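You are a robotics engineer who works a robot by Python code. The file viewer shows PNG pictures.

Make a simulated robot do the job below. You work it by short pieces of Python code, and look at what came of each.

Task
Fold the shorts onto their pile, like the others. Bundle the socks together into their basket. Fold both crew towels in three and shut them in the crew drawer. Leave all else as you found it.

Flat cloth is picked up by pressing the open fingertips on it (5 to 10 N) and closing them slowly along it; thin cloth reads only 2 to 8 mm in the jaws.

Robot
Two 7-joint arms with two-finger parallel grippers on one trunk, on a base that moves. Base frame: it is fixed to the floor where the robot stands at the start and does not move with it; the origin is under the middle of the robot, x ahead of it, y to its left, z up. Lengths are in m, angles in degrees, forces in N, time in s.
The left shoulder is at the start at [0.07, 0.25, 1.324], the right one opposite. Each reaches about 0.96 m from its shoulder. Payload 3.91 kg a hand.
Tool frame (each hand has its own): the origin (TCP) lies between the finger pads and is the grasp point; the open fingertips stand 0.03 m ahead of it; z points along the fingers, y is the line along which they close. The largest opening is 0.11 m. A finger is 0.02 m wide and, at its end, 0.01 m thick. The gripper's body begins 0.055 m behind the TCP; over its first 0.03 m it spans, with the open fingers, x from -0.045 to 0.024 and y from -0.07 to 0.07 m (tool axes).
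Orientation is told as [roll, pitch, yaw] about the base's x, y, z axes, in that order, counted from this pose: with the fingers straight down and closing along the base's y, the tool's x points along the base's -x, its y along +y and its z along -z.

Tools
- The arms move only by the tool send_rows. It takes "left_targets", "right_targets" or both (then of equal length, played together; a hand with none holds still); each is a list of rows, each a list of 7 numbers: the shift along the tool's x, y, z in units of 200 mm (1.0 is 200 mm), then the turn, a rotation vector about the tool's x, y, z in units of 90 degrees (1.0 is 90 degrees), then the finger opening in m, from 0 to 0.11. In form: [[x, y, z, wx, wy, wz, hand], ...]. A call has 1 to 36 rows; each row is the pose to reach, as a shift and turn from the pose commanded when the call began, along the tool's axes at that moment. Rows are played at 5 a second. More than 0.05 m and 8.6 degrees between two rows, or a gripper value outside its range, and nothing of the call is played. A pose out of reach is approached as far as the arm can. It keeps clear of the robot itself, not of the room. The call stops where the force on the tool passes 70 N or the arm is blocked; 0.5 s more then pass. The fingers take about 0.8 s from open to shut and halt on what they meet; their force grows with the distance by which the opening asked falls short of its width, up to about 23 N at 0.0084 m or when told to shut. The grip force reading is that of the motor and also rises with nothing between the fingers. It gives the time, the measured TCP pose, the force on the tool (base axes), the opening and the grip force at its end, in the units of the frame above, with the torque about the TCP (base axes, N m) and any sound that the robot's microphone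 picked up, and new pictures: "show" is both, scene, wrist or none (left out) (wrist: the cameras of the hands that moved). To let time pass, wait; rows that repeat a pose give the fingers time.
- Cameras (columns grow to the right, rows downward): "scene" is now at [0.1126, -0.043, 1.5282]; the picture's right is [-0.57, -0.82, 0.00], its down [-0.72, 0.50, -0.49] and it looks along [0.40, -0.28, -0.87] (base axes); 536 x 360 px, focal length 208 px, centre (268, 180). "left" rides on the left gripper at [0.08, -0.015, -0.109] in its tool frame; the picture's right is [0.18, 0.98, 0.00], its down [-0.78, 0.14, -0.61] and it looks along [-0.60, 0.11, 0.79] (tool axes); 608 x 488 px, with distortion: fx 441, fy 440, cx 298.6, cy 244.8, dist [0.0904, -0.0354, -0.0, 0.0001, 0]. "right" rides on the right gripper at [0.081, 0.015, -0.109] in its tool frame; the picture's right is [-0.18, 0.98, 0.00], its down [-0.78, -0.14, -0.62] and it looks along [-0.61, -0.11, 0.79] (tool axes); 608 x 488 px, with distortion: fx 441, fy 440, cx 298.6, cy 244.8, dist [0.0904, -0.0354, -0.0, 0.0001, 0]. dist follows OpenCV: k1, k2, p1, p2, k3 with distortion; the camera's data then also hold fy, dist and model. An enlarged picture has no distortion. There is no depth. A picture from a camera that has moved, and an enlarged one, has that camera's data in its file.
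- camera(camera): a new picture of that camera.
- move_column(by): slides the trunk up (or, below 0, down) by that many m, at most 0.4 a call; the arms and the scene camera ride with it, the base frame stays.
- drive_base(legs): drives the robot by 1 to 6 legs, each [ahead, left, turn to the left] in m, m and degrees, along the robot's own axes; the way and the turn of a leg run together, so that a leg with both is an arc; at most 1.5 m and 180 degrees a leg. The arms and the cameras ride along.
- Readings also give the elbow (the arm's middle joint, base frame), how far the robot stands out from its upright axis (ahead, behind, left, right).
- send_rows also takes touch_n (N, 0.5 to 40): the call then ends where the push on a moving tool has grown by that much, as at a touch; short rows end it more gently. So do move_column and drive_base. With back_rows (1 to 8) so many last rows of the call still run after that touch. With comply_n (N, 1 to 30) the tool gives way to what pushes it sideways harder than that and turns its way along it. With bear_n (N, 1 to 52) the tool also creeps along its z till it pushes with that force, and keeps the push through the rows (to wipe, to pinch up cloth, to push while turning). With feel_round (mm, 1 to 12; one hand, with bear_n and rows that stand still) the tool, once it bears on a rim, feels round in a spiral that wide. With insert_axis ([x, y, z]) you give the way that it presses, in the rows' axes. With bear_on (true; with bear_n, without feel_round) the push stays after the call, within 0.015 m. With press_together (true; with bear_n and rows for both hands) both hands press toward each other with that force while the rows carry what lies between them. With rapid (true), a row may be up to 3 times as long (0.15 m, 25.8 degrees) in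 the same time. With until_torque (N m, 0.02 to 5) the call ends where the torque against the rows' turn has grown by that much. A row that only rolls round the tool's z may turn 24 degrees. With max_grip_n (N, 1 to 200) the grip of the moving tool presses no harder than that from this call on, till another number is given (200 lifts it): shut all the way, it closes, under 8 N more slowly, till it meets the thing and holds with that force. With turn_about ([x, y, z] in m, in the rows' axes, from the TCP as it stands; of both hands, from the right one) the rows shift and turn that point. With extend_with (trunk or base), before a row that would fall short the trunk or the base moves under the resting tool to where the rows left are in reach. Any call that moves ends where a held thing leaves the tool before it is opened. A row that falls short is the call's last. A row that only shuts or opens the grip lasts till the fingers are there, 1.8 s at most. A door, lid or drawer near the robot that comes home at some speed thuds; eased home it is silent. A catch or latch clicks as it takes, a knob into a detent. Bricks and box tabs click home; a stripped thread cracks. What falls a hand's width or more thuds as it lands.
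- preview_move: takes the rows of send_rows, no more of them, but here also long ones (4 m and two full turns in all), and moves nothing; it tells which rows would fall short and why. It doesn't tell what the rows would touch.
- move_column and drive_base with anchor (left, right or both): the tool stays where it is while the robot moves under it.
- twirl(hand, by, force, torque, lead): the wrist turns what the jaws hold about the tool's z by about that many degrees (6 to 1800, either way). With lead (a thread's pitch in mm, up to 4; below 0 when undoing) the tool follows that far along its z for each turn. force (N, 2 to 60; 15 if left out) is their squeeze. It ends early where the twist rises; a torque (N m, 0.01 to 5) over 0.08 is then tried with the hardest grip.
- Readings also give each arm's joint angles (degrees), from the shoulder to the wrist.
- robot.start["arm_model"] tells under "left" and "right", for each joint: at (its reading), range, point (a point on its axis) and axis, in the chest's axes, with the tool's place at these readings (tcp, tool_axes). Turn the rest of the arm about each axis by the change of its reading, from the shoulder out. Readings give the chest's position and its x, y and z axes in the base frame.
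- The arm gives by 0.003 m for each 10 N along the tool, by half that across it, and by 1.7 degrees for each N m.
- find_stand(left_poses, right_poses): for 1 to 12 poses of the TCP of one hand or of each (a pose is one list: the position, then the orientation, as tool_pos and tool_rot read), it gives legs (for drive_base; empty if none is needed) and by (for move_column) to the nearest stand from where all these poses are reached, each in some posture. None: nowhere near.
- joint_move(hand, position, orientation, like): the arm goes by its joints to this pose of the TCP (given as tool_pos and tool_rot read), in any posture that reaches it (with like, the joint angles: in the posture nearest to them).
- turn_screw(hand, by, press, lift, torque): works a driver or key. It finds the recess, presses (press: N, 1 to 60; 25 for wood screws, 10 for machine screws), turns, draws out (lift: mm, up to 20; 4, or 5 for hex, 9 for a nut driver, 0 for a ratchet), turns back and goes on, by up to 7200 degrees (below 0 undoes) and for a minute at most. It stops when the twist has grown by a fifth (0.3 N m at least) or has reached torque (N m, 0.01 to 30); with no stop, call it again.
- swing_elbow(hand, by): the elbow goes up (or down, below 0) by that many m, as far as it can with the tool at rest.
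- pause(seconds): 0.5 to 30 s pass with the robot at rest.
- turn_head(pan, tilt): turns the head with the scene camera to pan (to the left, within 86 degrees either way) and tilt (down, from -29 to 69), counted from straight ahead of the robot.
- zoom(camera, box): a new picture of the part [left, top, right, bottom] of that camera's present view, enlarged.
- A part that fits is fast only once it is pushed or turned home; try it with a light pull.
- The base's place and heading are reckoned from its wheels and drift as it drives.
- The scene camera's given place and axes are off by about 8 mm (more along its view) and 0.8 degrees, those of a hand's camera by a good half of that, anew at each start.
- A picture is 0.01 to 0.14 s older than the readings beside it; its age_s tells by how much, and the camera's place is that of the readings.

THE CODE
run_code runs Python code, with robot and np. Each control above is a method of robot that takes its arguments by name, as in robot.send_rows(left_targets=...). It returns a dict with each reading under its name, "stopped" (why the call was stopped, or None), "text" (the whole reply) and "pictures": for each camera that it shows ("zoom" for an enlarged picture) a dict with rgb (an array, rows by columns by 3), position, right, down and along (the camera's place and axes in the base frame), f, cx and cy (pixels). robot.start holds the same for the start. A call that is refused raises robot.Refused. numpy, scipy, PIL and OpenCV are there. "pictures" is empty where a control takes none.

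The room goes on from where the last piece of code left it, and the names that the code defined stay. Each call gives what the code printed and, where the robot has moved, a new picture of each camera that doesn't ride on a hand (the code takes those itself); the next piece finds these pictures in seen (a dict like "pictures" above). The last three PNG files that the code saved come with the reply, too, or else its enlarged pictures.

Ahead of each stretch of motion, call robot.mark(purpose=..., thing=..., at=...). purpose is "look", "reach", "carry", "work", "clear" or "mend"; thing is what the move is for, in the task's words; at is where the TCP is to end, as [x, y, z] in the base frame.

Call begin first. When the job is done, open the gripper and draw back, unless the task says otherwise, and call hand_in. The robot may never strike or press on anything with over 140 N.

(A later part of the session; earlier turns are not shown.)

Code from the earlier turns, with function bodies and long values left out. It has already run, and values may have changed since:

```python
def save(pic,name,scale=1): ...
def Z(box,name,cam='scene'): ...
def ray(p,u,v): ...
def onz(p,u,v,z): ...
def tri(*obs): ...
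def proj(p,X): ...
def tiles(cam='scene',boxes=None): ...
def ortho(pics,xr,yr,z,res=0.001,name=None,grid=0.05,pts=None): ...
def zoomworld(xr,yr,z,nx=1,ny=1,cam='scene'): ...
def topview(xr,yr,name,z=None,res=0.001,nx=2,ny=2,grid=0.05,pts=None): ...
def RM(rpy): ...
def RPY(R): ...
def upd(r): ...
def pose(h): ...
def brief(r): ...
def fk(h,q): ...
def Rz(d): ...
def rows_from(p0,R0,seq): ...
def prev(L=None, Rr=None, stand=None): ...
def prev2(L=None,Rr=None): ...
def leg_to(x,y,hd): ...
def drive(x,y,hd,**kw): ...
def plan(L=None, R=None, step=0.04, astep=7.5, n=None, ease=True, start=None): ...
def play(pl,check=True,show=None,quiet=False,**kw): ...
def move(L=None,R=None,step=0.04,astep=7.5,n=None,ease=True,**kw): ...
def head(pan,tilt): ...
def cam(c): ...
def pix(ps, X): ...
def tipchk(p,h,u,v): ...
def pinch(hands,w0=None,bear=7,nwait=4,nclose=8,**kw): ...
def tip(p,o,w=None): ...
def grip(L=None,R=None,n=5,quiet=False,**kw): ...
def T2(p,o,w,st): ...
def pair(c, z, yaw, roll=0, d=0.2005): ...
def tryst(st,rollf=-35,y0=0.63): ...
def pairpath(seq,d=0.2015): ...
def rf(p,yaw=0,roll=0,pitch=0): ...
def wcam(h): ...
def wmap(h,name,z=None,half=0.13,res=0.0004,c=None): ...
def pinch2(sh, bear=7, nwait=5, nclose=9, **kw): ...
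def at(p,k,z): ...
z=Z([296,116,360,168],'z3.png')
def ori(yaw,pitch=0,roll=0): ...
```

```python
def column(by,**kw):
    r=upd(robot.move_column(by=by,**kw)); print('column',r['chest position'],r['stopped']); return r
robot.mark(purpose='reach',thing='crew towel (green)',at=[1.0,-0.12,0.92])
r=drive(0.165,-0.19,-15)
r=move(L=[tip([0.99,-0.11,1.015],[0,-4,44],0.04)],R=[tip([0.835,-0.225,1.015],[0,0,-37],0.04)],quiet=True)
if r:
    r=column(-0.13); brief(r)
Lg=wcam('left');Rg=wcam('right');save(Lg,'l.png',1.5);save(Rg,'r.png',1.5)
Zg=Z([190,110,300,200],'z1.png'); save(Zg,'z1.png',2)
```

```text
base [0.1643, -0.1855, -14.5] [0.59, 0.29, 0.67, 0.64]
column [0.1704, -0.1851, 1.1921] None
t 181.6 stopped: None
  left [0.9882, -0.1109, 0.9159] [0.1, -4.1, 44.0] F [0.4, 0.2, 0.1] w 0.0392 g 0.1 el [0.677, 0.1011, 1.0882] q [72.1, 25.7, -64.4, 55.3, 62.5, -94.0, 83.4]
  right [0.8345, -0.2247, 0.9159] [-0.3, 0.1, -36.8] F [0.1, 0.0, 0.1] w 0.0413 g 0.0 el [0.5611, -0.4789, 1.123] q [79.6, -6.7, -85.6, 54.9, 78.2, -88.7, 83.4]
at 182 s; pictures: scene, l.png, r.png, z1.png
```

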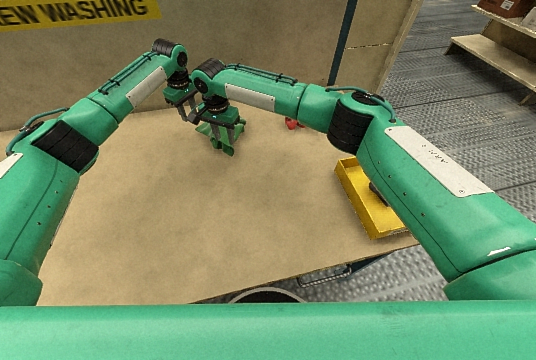

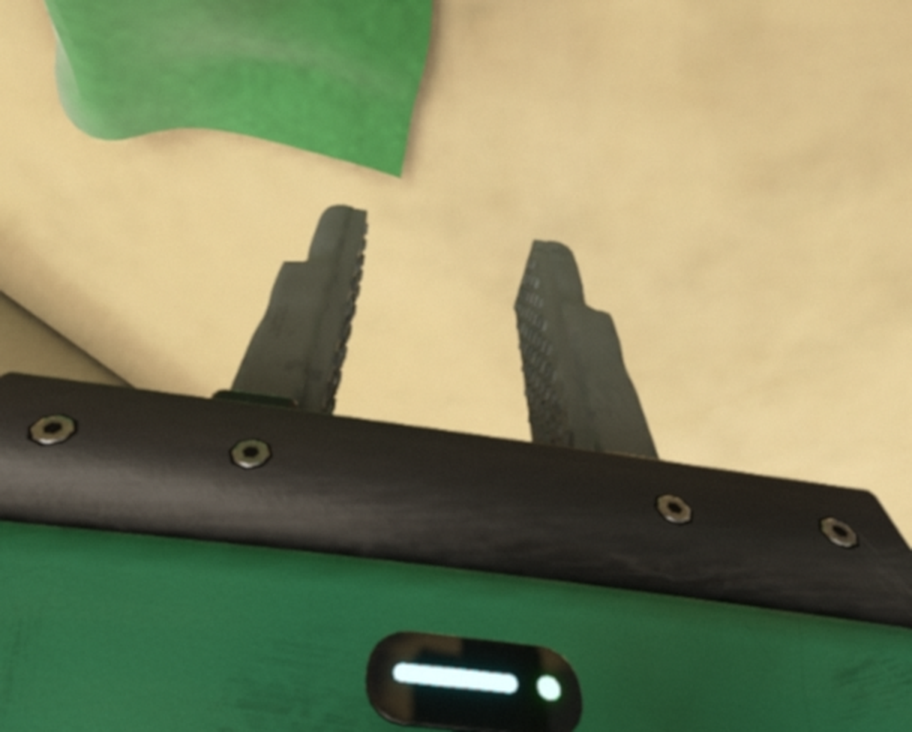

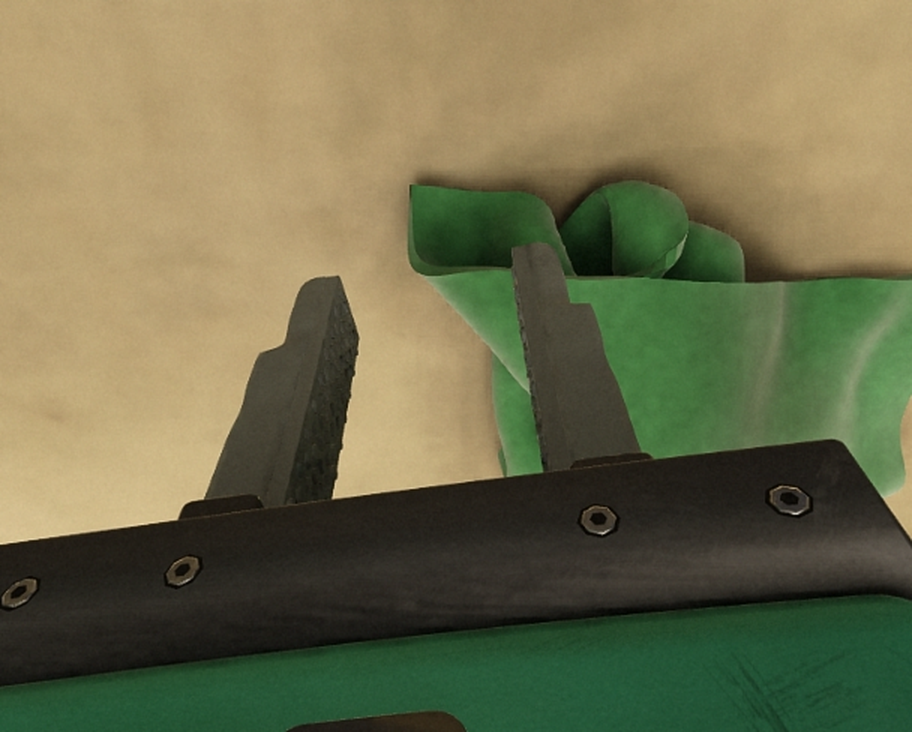

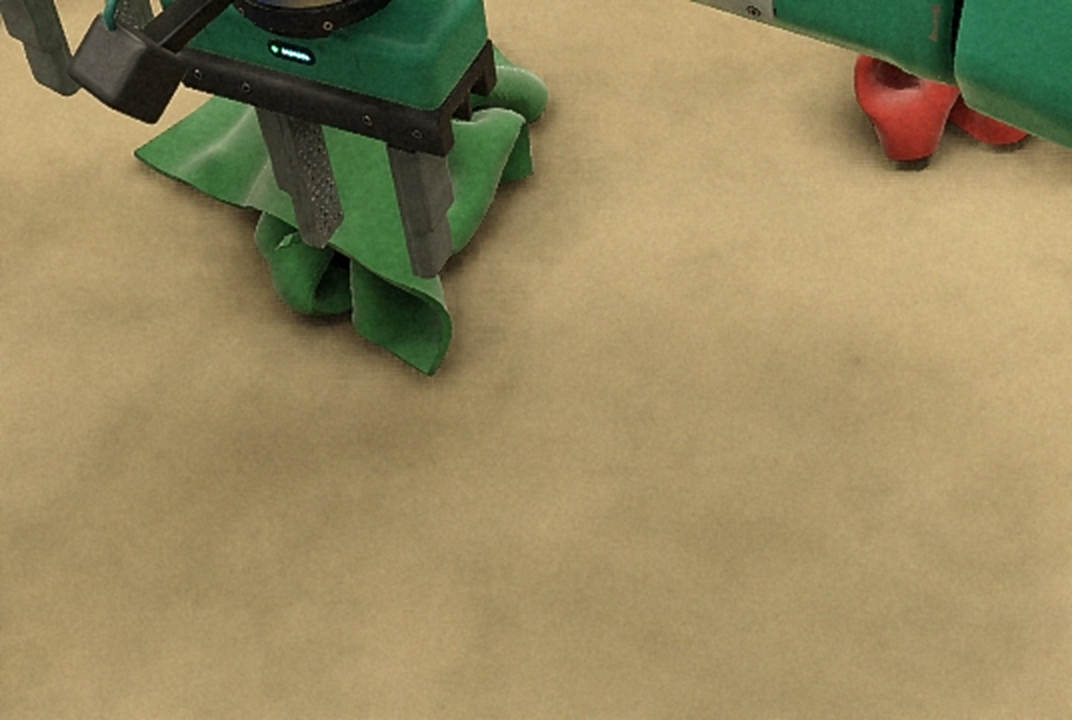

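```python
f=lambda p,u,v,z=0.802:onz(p,u/1.5,v/1.5,z).round(4)
print('A',f(Lg,401,177),'edge AB',f(Lg,432,40,0.81),'long',f(Lg,215,130,0.81))
print('A scene',onz(Zg,135/2,153/2,0.802).round(4),'B scene',onz(Zg,432/2,375/2,0.802).round(4),onz(Zg,357/2,325/2,0.802).round(4))
print('B',f(Rg,411,185),'long',f(Rg,530,192),'AB',f(Rg,411,240,0.808))
print('curl',tri((Rg,418/1.5,272/1.5),(Zg,447/2,318/2)))
a=wmap('right','r.png',z=0.802,half=0.1,res=0.0003);a=wmap('left','l.png',z=0.802,half=0.1,res=0.0003)
```

```text
A [ 1.0141 -0.1042  0.802 ] edge AB [ 0.9768 -0.1352  0.81  ] long [ 1.0508 -0.1542  0.81  ]
A scene [ 1.0318 -0.0918  0.802 ] B scene [ 0.8378 -0.2194  0.802 ] [ 0.879  -0.1891  0.802 ]
B [ 0.8314 -0.2363  0.802 ] long [ 0.8645 -0.2091  0.802 ] AB [ 0.8438 -0.2501  0.808 ]
curl (array([ 0.8375049 , -0.23581484,  0.84479348]), [0.0062, 0.0062])
at 182 s; pictures: r.png, l.png
```

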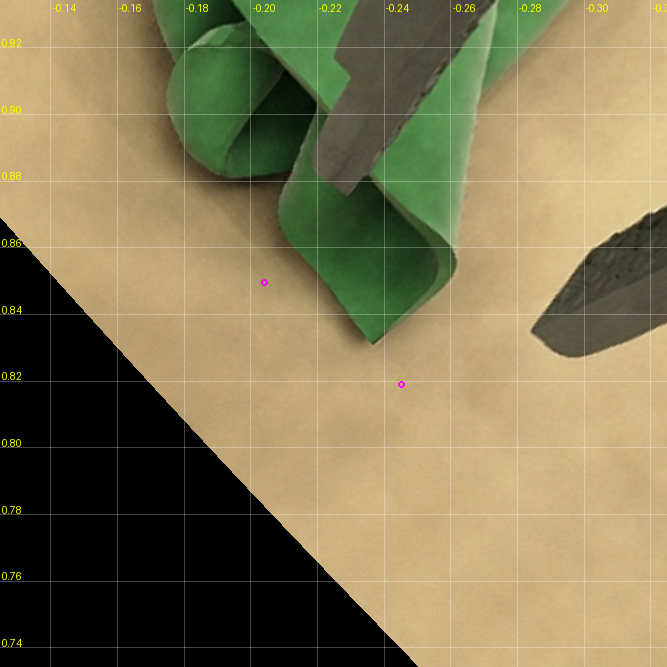

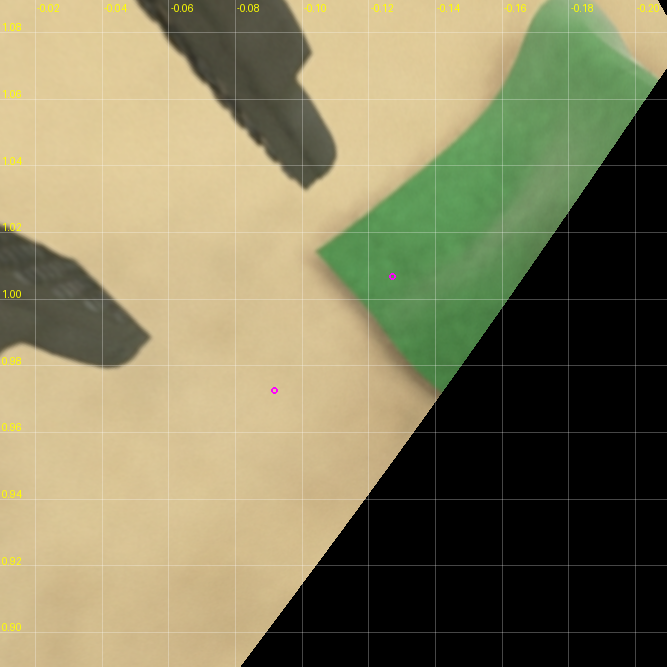

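```python
oL=[-2,-3,40]; oR=[2,-28,-50.7]; zR=RM(oR)[:,2]
gA=np.array([1.007,-0.127,0.803]); gB=np.array([0.8517,-0.2409,0.807])
robot.mark(purpose='reach',thing='crew towel (green)',at=[1.007,-0.127,0.833])
r=move(L=[tip(gA+[0,0,0.05],oL,0.038),tip(gA+[0,0,0.022],oL,0.038)],R=[tip(gB-0.058*zR,oR,0.038),tip(gB-0.022*zR,oR,0.038)],step=0.016,astep=6)
save(cam('left'),'l.png',1.5);save(cam('right'),'r.png',1.5);z=Z([185,105,265,175],'z1.png'); save(z,'z1.png',2)
```

```text
t 183.8 stopped: None
  left [1.0053, -0.1276, 0.8535] [-2.2, -3.0, 40.0] F [0.5, 0.1, 0.0] w 0.0392 g 0.1 el [0.6749, 0.0691, 1.0659] q [69.3, 20.8, -64.2, 45.1, 61.3, -85.4, 75.0]
  right [0.8351, -0.2231, 0.8516] [2.3, -28.3, -51.0] F [0.2, 0.9, 0.5] w 0.0381 g 0.1 el [0.5599, -0.453, 1.107] q [77.9, -10.4, -100.5, 60.5, 55.6, -85.1, 112.9]
  # left joints allow a turn about the tool's z of: [240.0, -100.0]
  # right joints allow a turn about the tool's z of: [80.0, -290.0]
at 184 s; pictures: scene, l.png, r.png, z1.png
```

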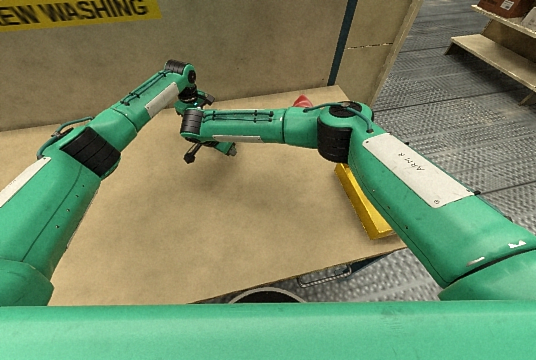

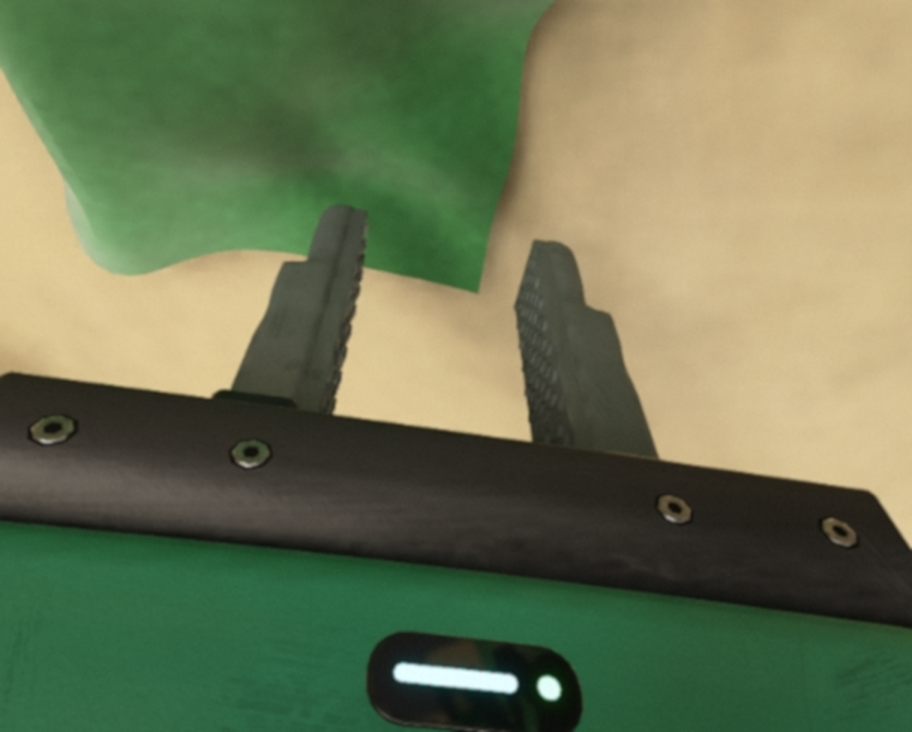

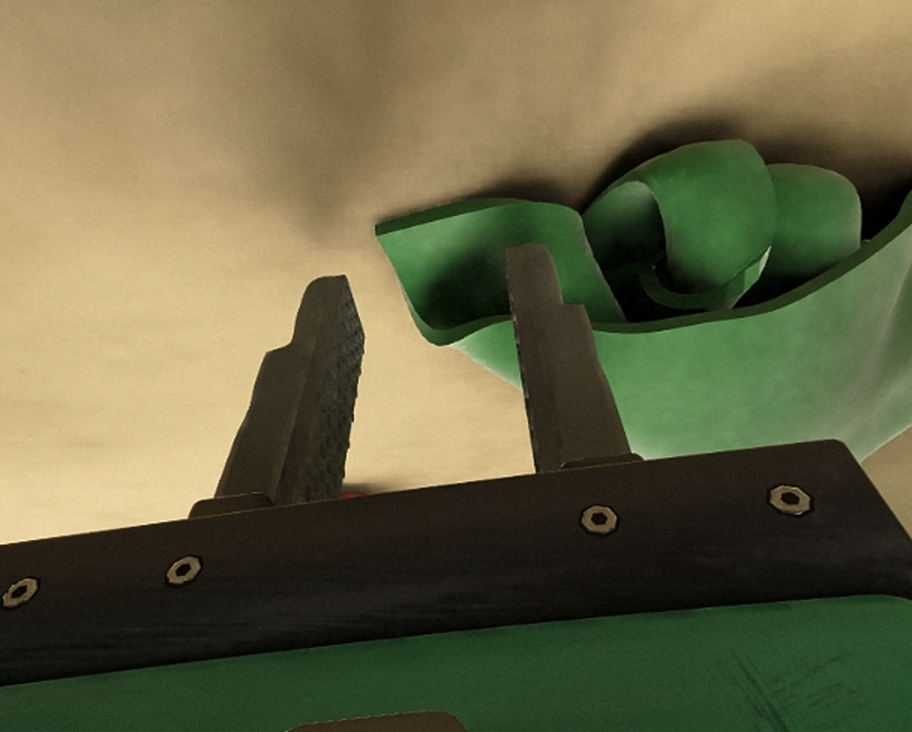

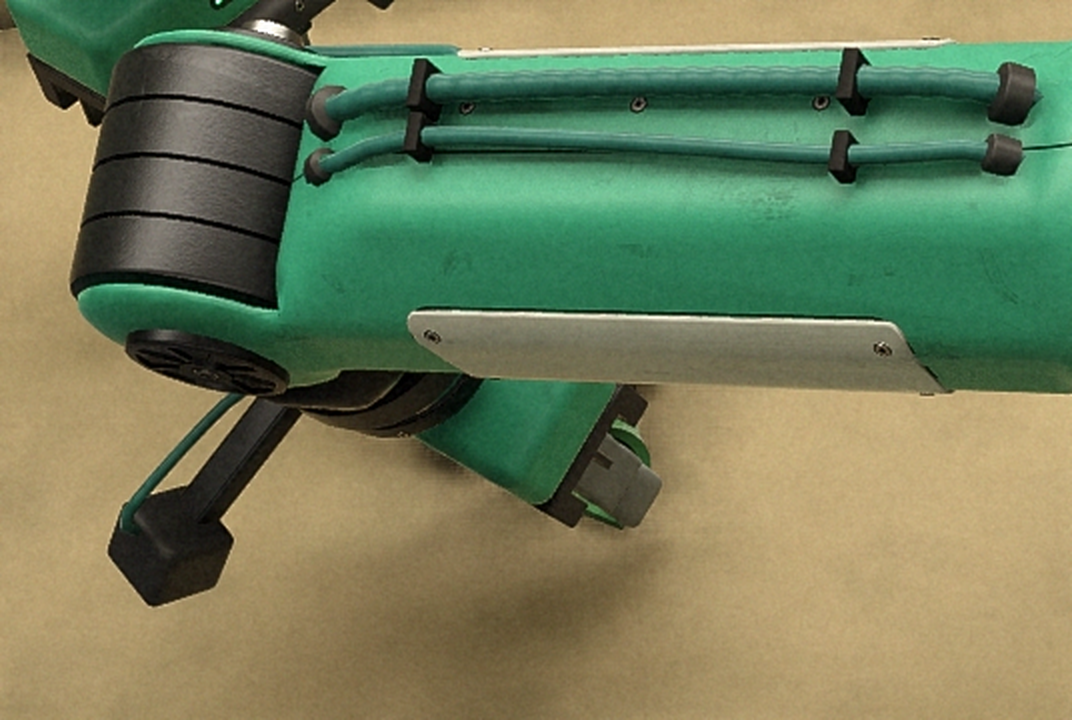

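```python
Lh=wcam('left');Rh=wcam('right')
A=tri((Lg,401/1.5,177/1.5),(Lh,479/1.5,292/1.5));B=tri((Rg,411/1.5,188/1.5),(Rh,375/1.5,230/1.5));print(A,B)
eA=np.array([-0.77,-0.64,0]);lA=np.array([0.62,-0.78,0]);eB=np.array([-0.63,0.77,0]);lB=np.array([0.77,0.63,0])
gA=A[0]+0.017*eA+0.013*lA; gA[2]=0.806; gB=B[0]-0.016*eB+0.013*lB; gB[2]=0.81; print(gA,gB)
if np.linalg.norm(gA[:2]-[1.007,-0.127])<0.012 and np.linalg.norm(gB[:2]-[0.8517,-0.2409])<0.012:
    r=move(L=[tip(gA,oL,0.038)],R=[tip(gB,oR,0.038)],step=0.012,quiet=True)
    r=pinch2({'left':-1,'right':1},bear=6,nwait=4,nclose=8)
    save(cam('left'),'l.png',1.5);save(cam('right'),'r.png',1.5)
```

```text
(array([ 1.01390745, -0.10473563,  0.80342742]), [0.0003, 0.0003]) (array([ 0.8307486 , -0.23490182,  0.80818867]), [0.0001, 0.0001])
[ 1.00887745 -0.12575563  0.806     ] [ 0.8508386  -0.23903182  0.81      ]
t 192.7 stopped: None
  left [1.0181, -0.1388, 0.831] [-2.1, -2.9, 40.0] F [0.7, 1.6, 7.7] w 0.0046 g 23.2 el [0.676, 0.0311, 1.066] q [69.8, 15.4, -63.8, 34.2, 60.2, -81.7, 70.5]
  right [0.8553, -0.2206, 0.8336] [2.3, -28.2, -50.8] F [0.3, -0.2, 6.3] w 0.0046 g 2.8 el [0.556, -0.4301, 1.094] q [75.7, -13.6, -100.3, 51.9, 54.6, -81.8, 108.7]
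  # left joints allow a turn about the tool's z of: [240.0, -100.0]
  # right joints allow a turn about the tool's z of: [70.0, -280.0]
at 193 s; pictures: scene, l.png, r.png
```

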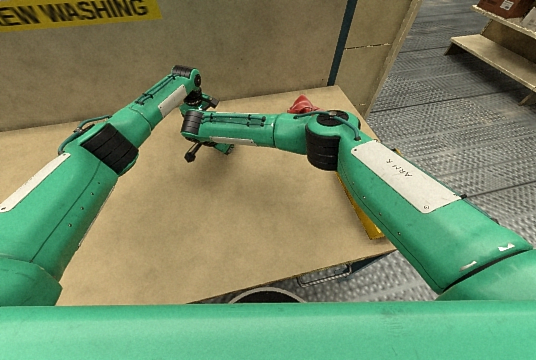

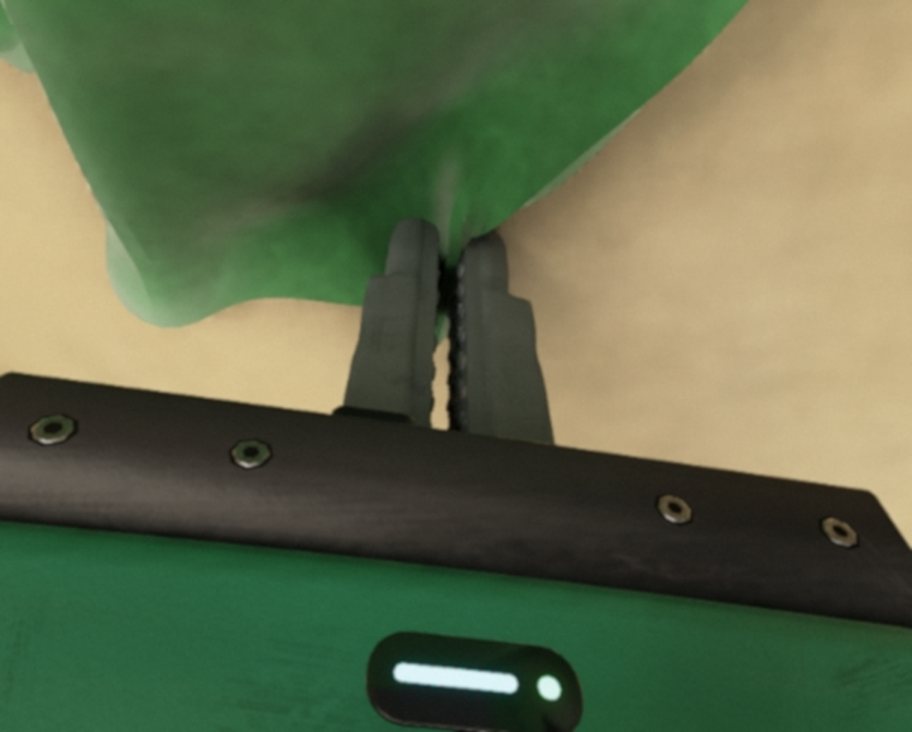

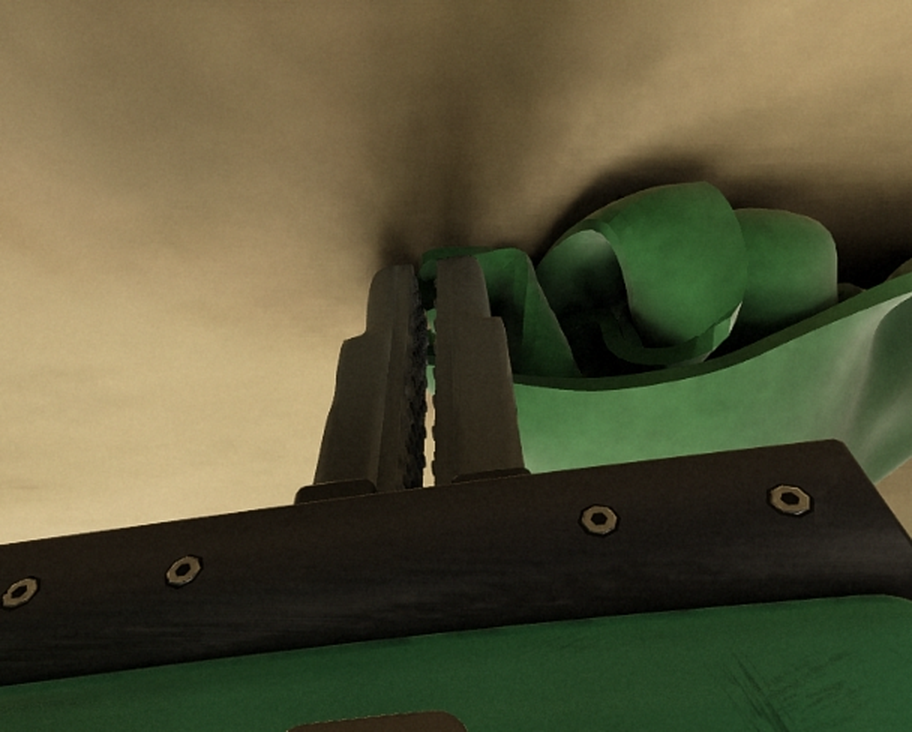

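```python
robot.mark(purpose='work',thing='crew towel (green)',at=[0.88,-0.09,1.08])
r=move(L=[tip([1.005,-0.13,0.86],[0,-3,42],0),tip([0.96,-0.10,0.95],[0,0,58],0),tip([0.895,-0.085,1.05],[-12,6,75.5],0)],
       R=[tip([0.845,-0.222,0.85],[0,-26,-42],0),tip([0.835,-0.265,0.94],[0,-18,15],0),tip([0.835,-0.315,1.05],[-12,-12,75.5],0)],step=0.025,astep=7)
save(cam('left'),'l.png');save(cam('right'),'r.png');z=Z([140,40,340,190],'z1.png'); save(z,'z1.png',2)
```

```text
t 197.3 stopped: None
  left [0.8897, -0.08, 1.0762] [-11.7, 5.7, 75.2] F [0.3, 0.4, -0.3] w 0.0046 g 23.7 el [0.6461, 0.2141, 1.11] q [71.8, 42.5, -51.4, 91.3, 72.1, -102.9, 130.3]
  right [0.8297, -0.321, 1.0763] [-11.4, -12.1, 75.2] F [-0.1, 0.9, 0.1] w 0.0024 g 22.7 el [0.528, -0.62, 1.2238] q [94.3, 14.1, -86.1, 79.0, 87.5, -79.9, -23.3]
  # left joints allow a turn about the tool's z of: [300.0, -40.0]
  # right joints allow a turn about the tool's z of: [190.0, -140.0]
at 198 s; pictures: scene, l.png, r.png, z1.png
```

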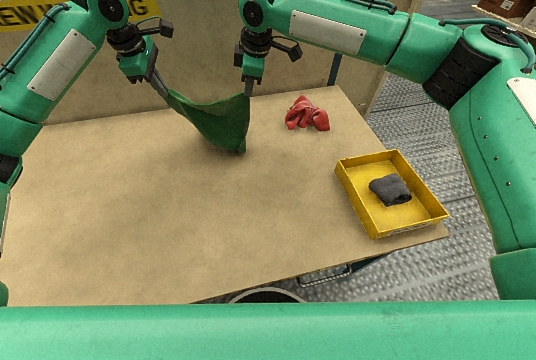

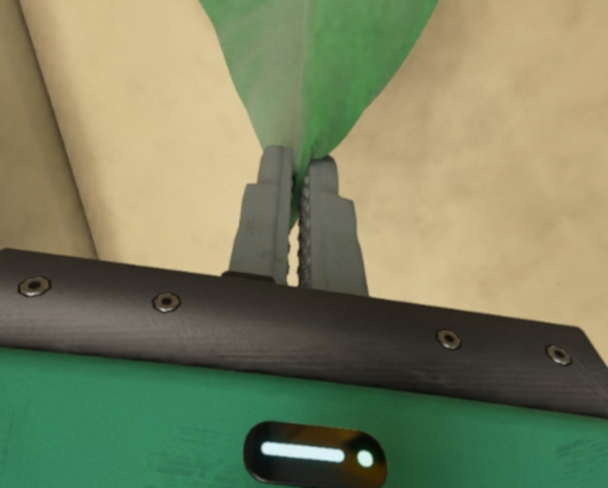

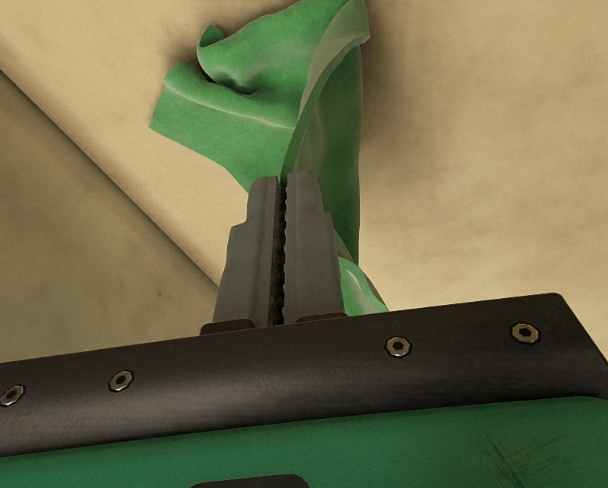

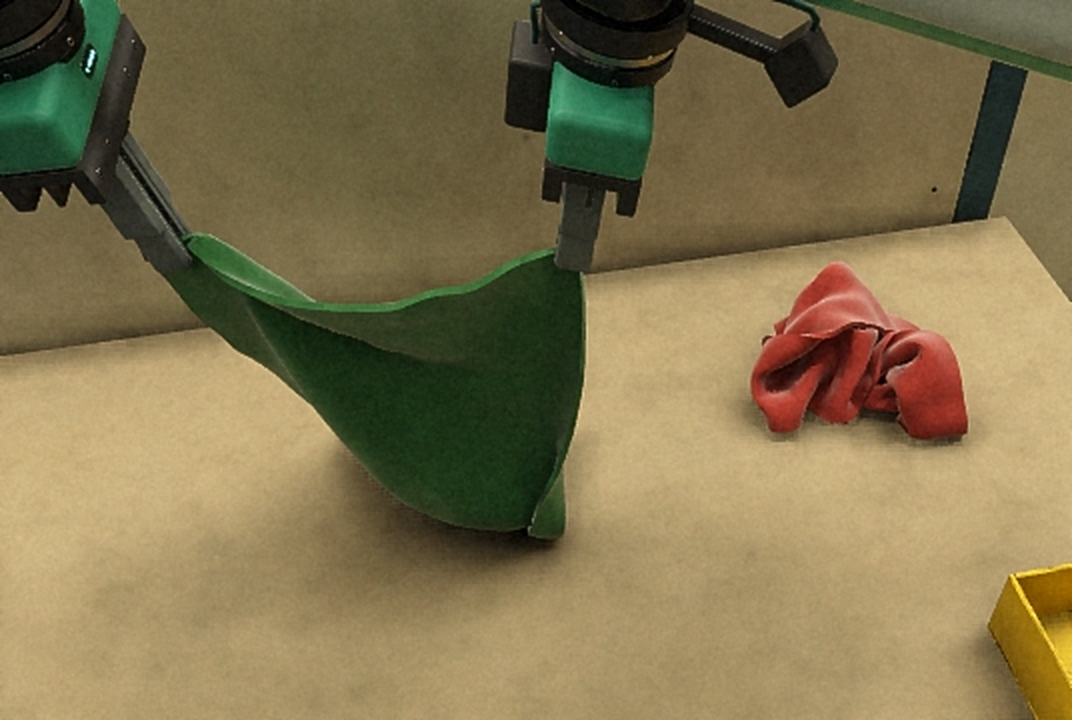

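```python
robot.mark(purpose='work',thing='crew towel (green)',at=[0.89,-0.08,1.36])
r=column(0.28); brief(r)
save(cam('right'),'r.png');Zh=Z([140,40,340,190],'z1.png'); save(Zh,'z1.png',2)
```

```text
column [0.1718, -0.1856, 1.4732] None
t 201.5 stopped: None
  left [0.8903, -0.0803, 1.355] [-12.0, 5.7, 75.6] F [0.3, 0.4, -0.2] w 0.0046 g 22.6 el [0.6449, 0.216, 1.3889] q [71.6, 42.7, -51.5, 91.7, 71.9, -102.5, 130.9]
  right [0.8297, -0.3199, 1.3549] [-11.4, -12.1, 75.2] F [-0.1, 0.9, -0.3] w 0.0024 g 23.1 el [0.5271, -0.6199, 1.507] q [94.8, 14.2, -87.0, 79.3, 88.1, -79.2, -23.0]
at 202 s; pictures: scene, r.png, z1.png
```

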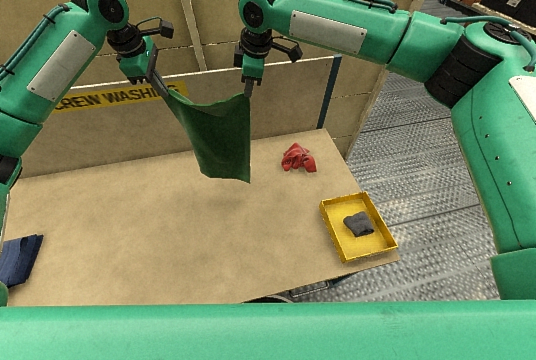

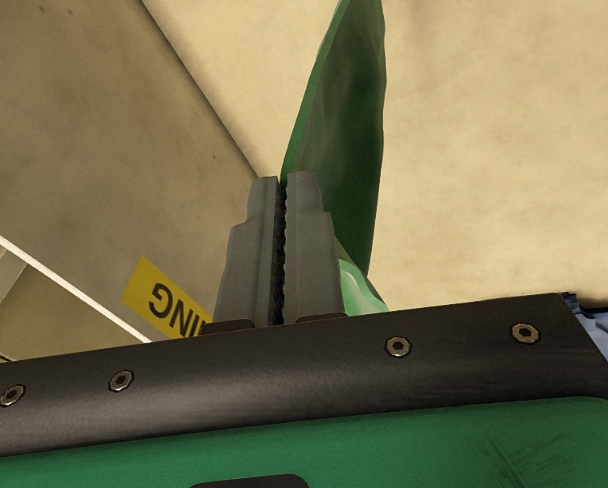

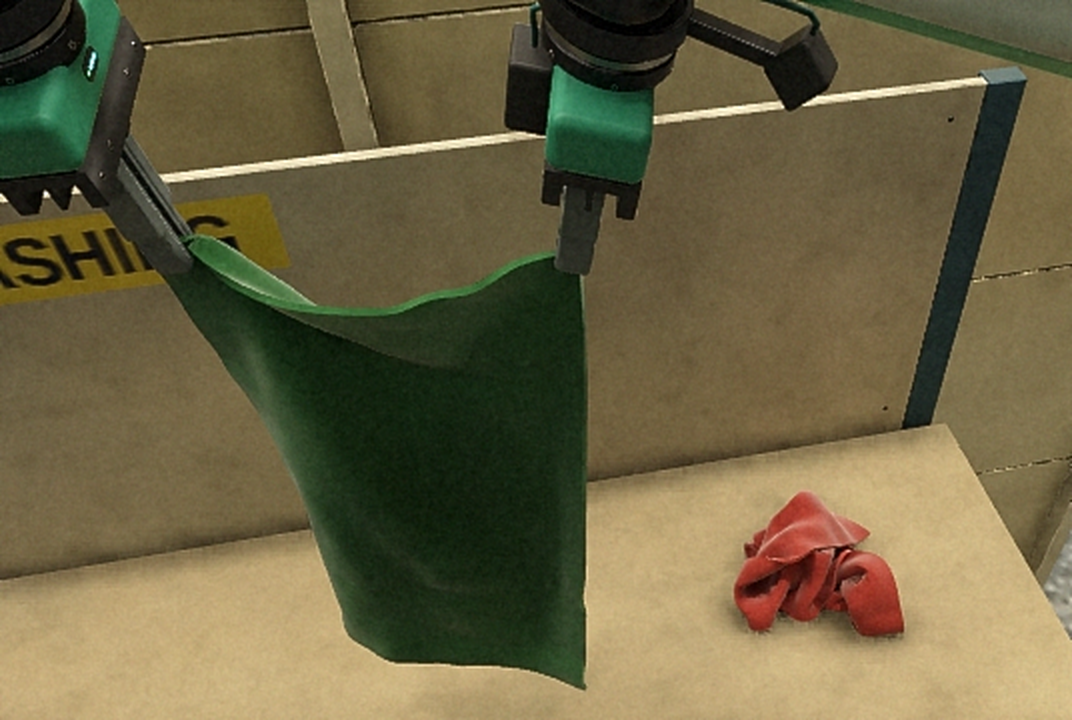

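```python
def tp(h):
    P,R,w=pose(h); return P+0.03*R[:,2]
def onplane(p,u,v,P0,n):
    o,d=ray(p,u,v); return o+d*((P0-o)@n)/(d@n)
a,b=tp('left'),tp('right'); e=(b-a)/np.linalg.norm(b-a); n=np.cross(e,[0,0,1]); print(a,b,np.linalg.norm(b-a))
for q in[(180,270),(572,272),(585,688),(347,628),(390,660)]: print(q,onplane(Zh,q[0]/2,q[1]/2,a,n).round(3))
robot.mark(purpose='work',thing='crew towel (green)',at=[0.82,-0.355,1.355])
r=move(R=[tip(b+e*0.05,pose('right')[1],0)],step=0.01,ease=False,touch_n=1.5)
print(np.linalg.norm(tp('left')-tp('right')))
save(cam('right'),'r.png');Zh=Z([140,40,340,190],'z1.png'); save(Zh,'z1.png',2)
```

```text
[ 0.89561659 -0.08467408  1.32580066] [ 0.83700769 -0.31545475  1.32614522] 0.2381067775634047
(180, 270) [ 0.899 -0.07   1.326]
(572, 272) [ 0.841 -0.3    1.324]
(585, 688) [ 0.847 -0.277  0.869]
(347, 628) [ 0.898 -0.076  0.968]
(390, 660) [ 0.891 -0.102  0.918]
t 203.8 stopped: stopped in row 5 (right hand): the force on the tool changed by as much as was asked; the commanded pose now lies on the row's line, as far along as the tool got
  left [0.8906, -0.0799, 1.3563] [-11.9, 5.9, 75.5] F [0.0, -2.0, -0.2] w 0.0046 g 22.9 el [0.6452, 0.2151, 1.3899] q [71.7, 42.7, -51.4, 91.6, 72.1, -102.6, 130.7]
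  right [0.823, -0.348, 1.3553] [-11.4, -12.2, 75.2] F [0.3, 2.4, 0.0] w 0.0024 g 23.0 el [0.5149, -0.6429, 1.504] q [94.3, 17.9, -86.3, 81.9, 88.0, -79.6, -24.3]
  # right joints allow a turn about the tool's z of: [200.0, -140.0]
  # stopped in row 5 (right hand): the force on the tool changed by as much as was asked; the commanded pose now lies on the row's line, as far along as the tool got
0.26728955332547744
at 204 s; pictures: scene, r.png, z1.png
```

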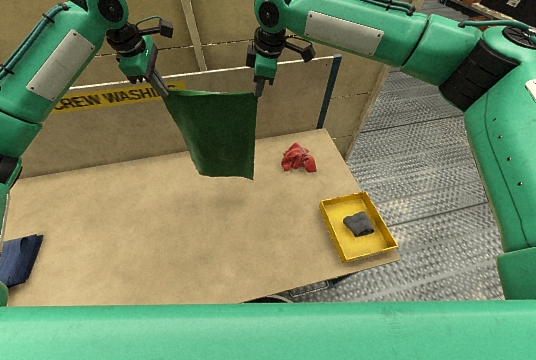

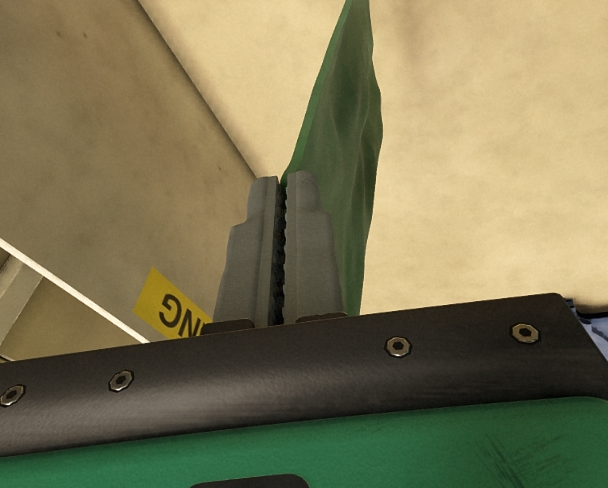

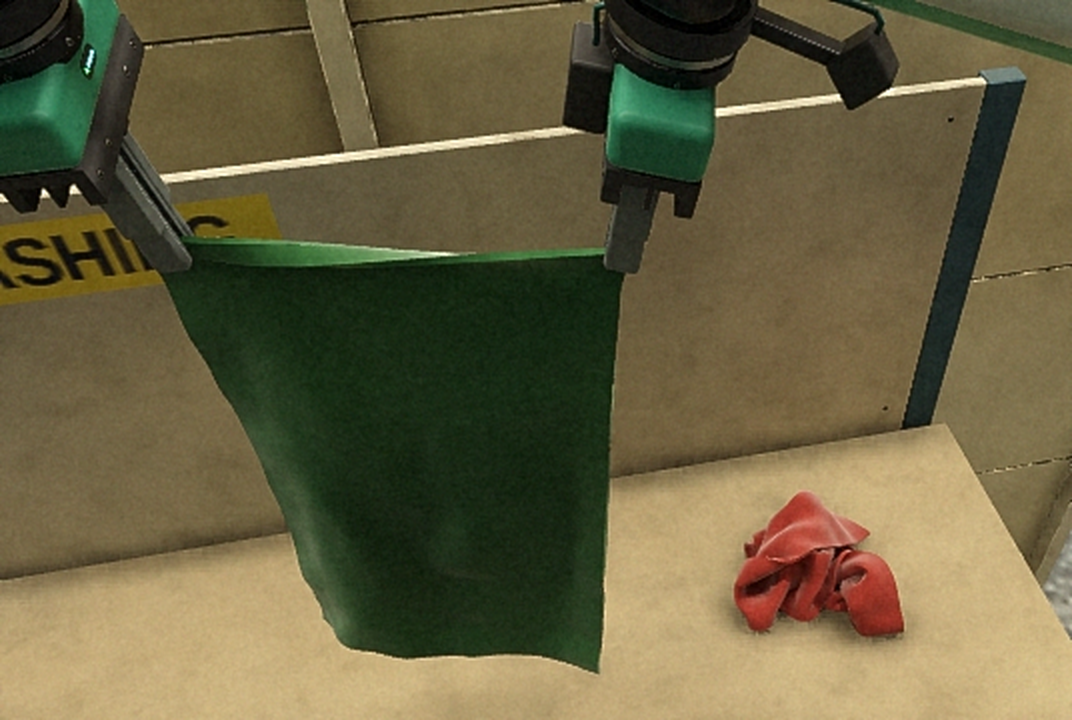

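```python
def tw(seq,d,pl=6,pr=-12):
    L=[];Rr=[]
    for x,y,z,ro,w in seq:
        L.append(tip([x,y+d/2,z],[ro,pl,90],w)); Rr.append(tip([x,y-d/2,z],[ro,pr,90],w))
    return L,Rr
robot.mark(purpose='carry',thing='crew towel (green)',at=[0.83,0.33,1.355])
r=drive(0.135,0.04,0); print(tp('left'),tp('right'))
robot.mark(purpose='work',thing='crew towel (green)',at=[0.47,0.22,0.94])
yc=0.09
L,Rr=tw([(0.85,0.15,1.30,-14,0),(0.865,yc+0.005,1.265,-16,0),(0.80,yc,1.20,-18,0),(0.63,yc,1.04,-20,0),(0.48,yc,0.915,-20,0)],0.264)
r=move(L=L,R=Rr,step=0.022)
M9=topview((0.35,1.0),(-0.25,0.45),'m1.png',res=0.0007,nx=1,ny=2)
```

```text
base [0.1379, 0.0387, -0.6] [0.72, 0.29, 0.6, 0.42]
[0.82251079 0.3143293  1.32681101] [0.82151521 0.0475811  1.32754522]
t 213.6 stopped: None
  left [0.4696, 0.2247, 0.943] [-20.0, 5.9, 90.0] F [0.5, 0.4, 0.1] w 0.0046 g 23.6 el [0.207, 0.5531, 1.174] q [-3.9, 43.8, -50.9, 123.0, 7.4, -69.8, 153.5]
  right [0.4702, -0.0488, 0.9423] [-19.9, -12.0, 89.9] F [-0.2, 1.1, -0.1] w 0.0024 g 22.9 el [0.4441, -0.4328, 1.2408] q [47.4, 35.5, -111.3, 118.9, 10.8, -66.3, 19.1]
  # left joints allow a turn about the tool's z of: [360.0, -80.0]
  # right joints allow a turn about the tool's z of: [250.0, -230.0]
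at 214 s; pictures: scene, m1.png
```

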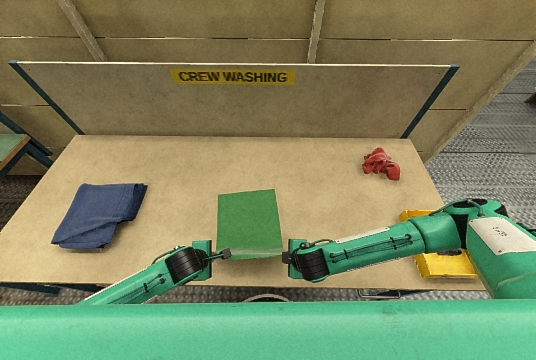

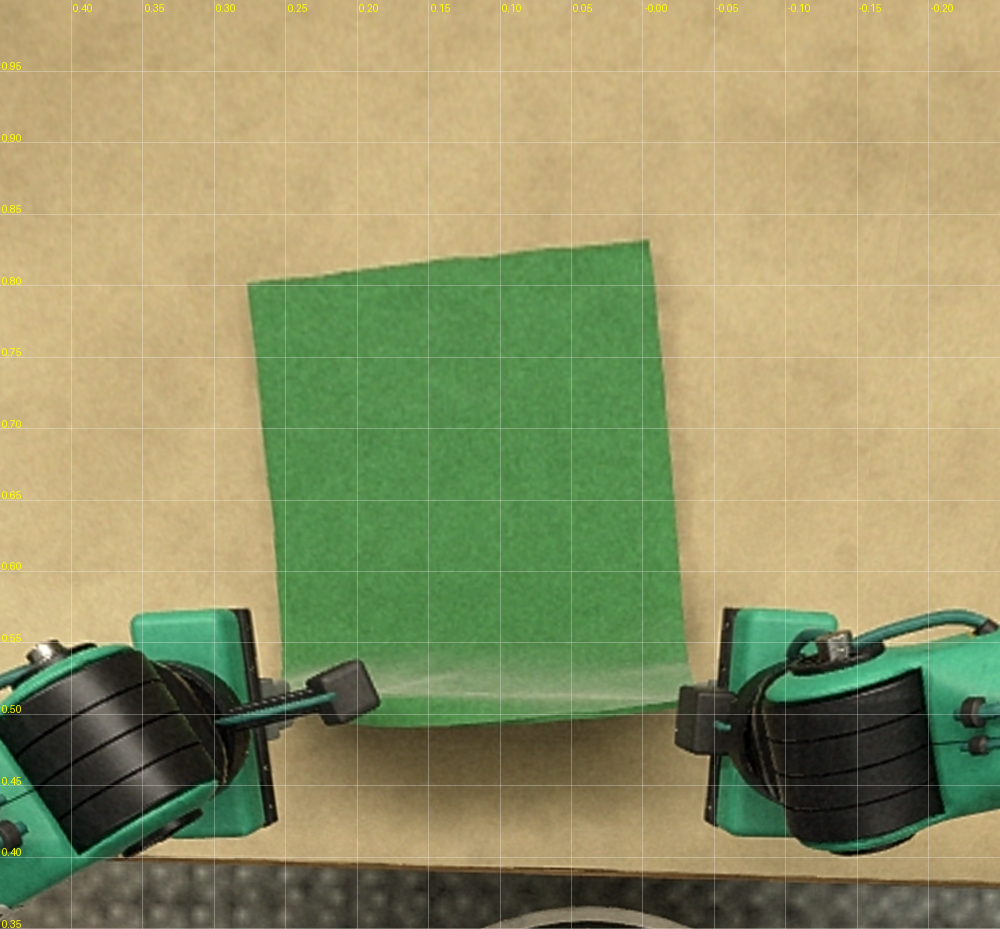

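```python
robot.mark(purpose='work',thing='crew towel (green)',at=[0.635,0.235,0.85])
Lf_=np.array([0.617,0.234]);Rf_=np.array([0.669,-0.0205])
r=move(L=[tip([0.53,0.228,0.912],[-2,6,94],0),tip([0.585,0.232,0.878],[16,6,98],0),tip([Lf_[0]-0.004,Lf_[1],0.83],[30,6,100],0)],
       R=[tip([0.555,-0.033,0.925],[-2,-12,94],0),tip([0.628,-0.025,0.885],[16,-12,98],0),tip([Rf_[0]-0.004,Rf_[1],0.83],[30,-10,100],0)],step=0.02,astep=5.5)
save(cam('left'),'l.png');save(cam('right'),'r.png');M9=topview((0.35,1.0),(-0.25,0.45),'m1.png',res=0.0007,nx=1,ny=2)
```

```text
t 217.1 stopped: None
  left [0.6272, 0.2396, 0.8558] [29.8, 6.0, 99.8] F [-0.3, 0.3, -0.5] w 0.0042 g 23.2 el [0.3989, 0.423, 1.146] q [27.5, 22.3, -46.2, 63.9, 58.2, -93.9, 123.3]
  right [0.6811, -0.0214, 0.8544] [29.9, -9.9, 100.2] F [0.0, -1.0, 0.0] w 0.0024 g 22.8 el [0.529, -0.2019, 1.24] q [54.9, 0.6, -102.9, 32.1, 101.5, -78.2, -73.9]
  # left joints allow a turn about the tool's z of: [300.0, -50.0]
  # right joints allow a turn about the tool's z of: [250.0, -90.0]
at 217 s; pictures: scene, l.png, r.png, m1.png
```

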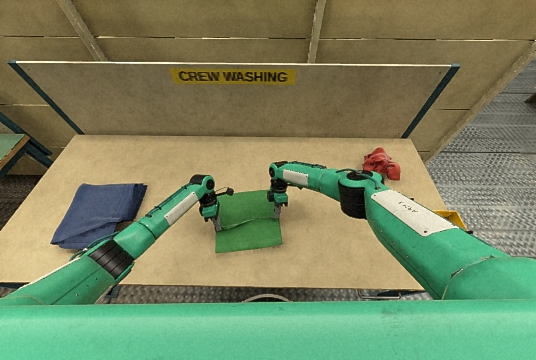

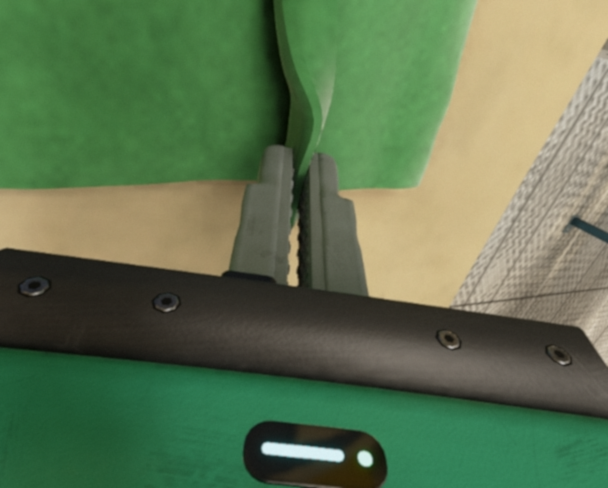

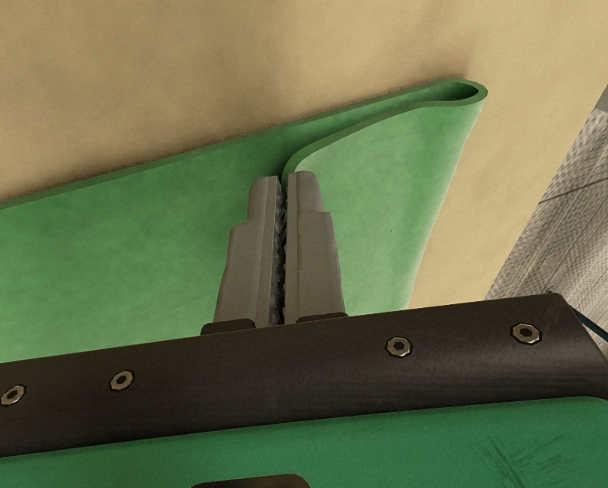

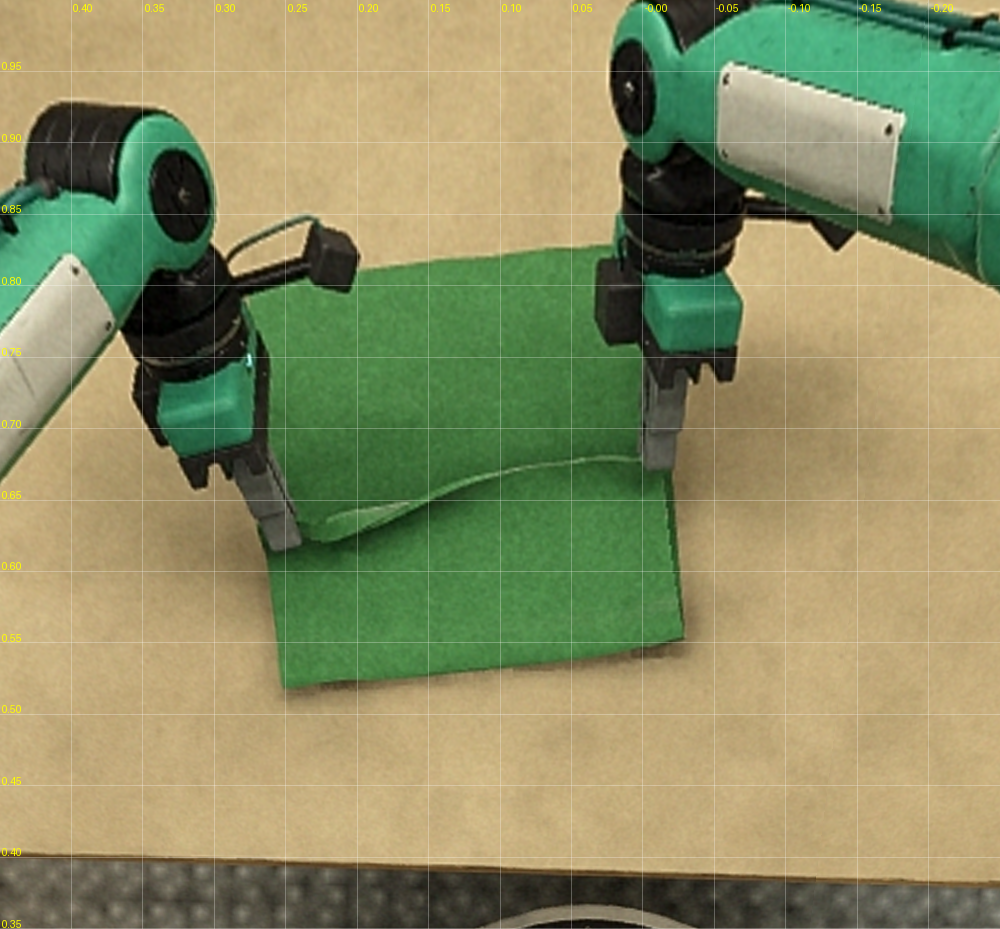

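```python
r=move(L=[tip([0.619,0.231,0.815],[36,6,100],0)],R=[tip([0.67,-0.024,0.814],[36,-10,100],0)],step=0.012,astep=4,quiet=True)
robot.mark(purpose='clear',thing='crew towel (green)',at=[0.70,0.24,0.90])
r=move(L=[tip([0.623,0.231,0.819],[36,6,100],0.026),tip([0.65,0.236,0.84],[28,5,99],0.032),tip([0.70,0.242,0.865],[10,3,97],0.032)],
       R=[tip([0.674,-0.024,0.818],[36,-10,100],0.026),tip([0.695,-0.022,0.84],[26,-8,99],0.032),tip([0.73,-0.015,0.865],[6,-4,97],0.032)],step=0.018,astep=6,quiet=True)
if r:
    robot.mark(purpose='reach',thing='crew towel (green)',at=[0.795,0.245,0.875])
    r=column(-0.19,anchor='both')
    r=move(L=[tip([0.793,0.245,0.845],[-2,0,96],0.032)],R=[tip([0.819,0.0,0.845],[-2,0,96],0.032)],step=0.025)
a=wmap('left','l.png',half=0.1,res=0.0003);b=wmap('right','r.png',half=0.1,res=0.0003);M9=topview((0.35,1.0),(-0.25,0.45),'m1.png',res=0.0007,nx=1,ny=2)
```

```text
PREVIEW right hand would fall short: row 3, 4 (row 3: the arm is stretched; short by 0.007 m and 2.0 degrees; the last pose is in reach with the trunk moved by -0.15 m; with extend_with the robot looks for a place from which the rows are in reach)
PREVIEW right hand would fall short: row 1, 2 (row 1: the arm is stretched; short by 0.003 m and 1.0 degrees; another posture of the arm reaches the last pose; with extend_with the robot looks for a place from which the rows are in reach)
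at 217 s; pictures: scene, l.png, r.png, m1.png
```

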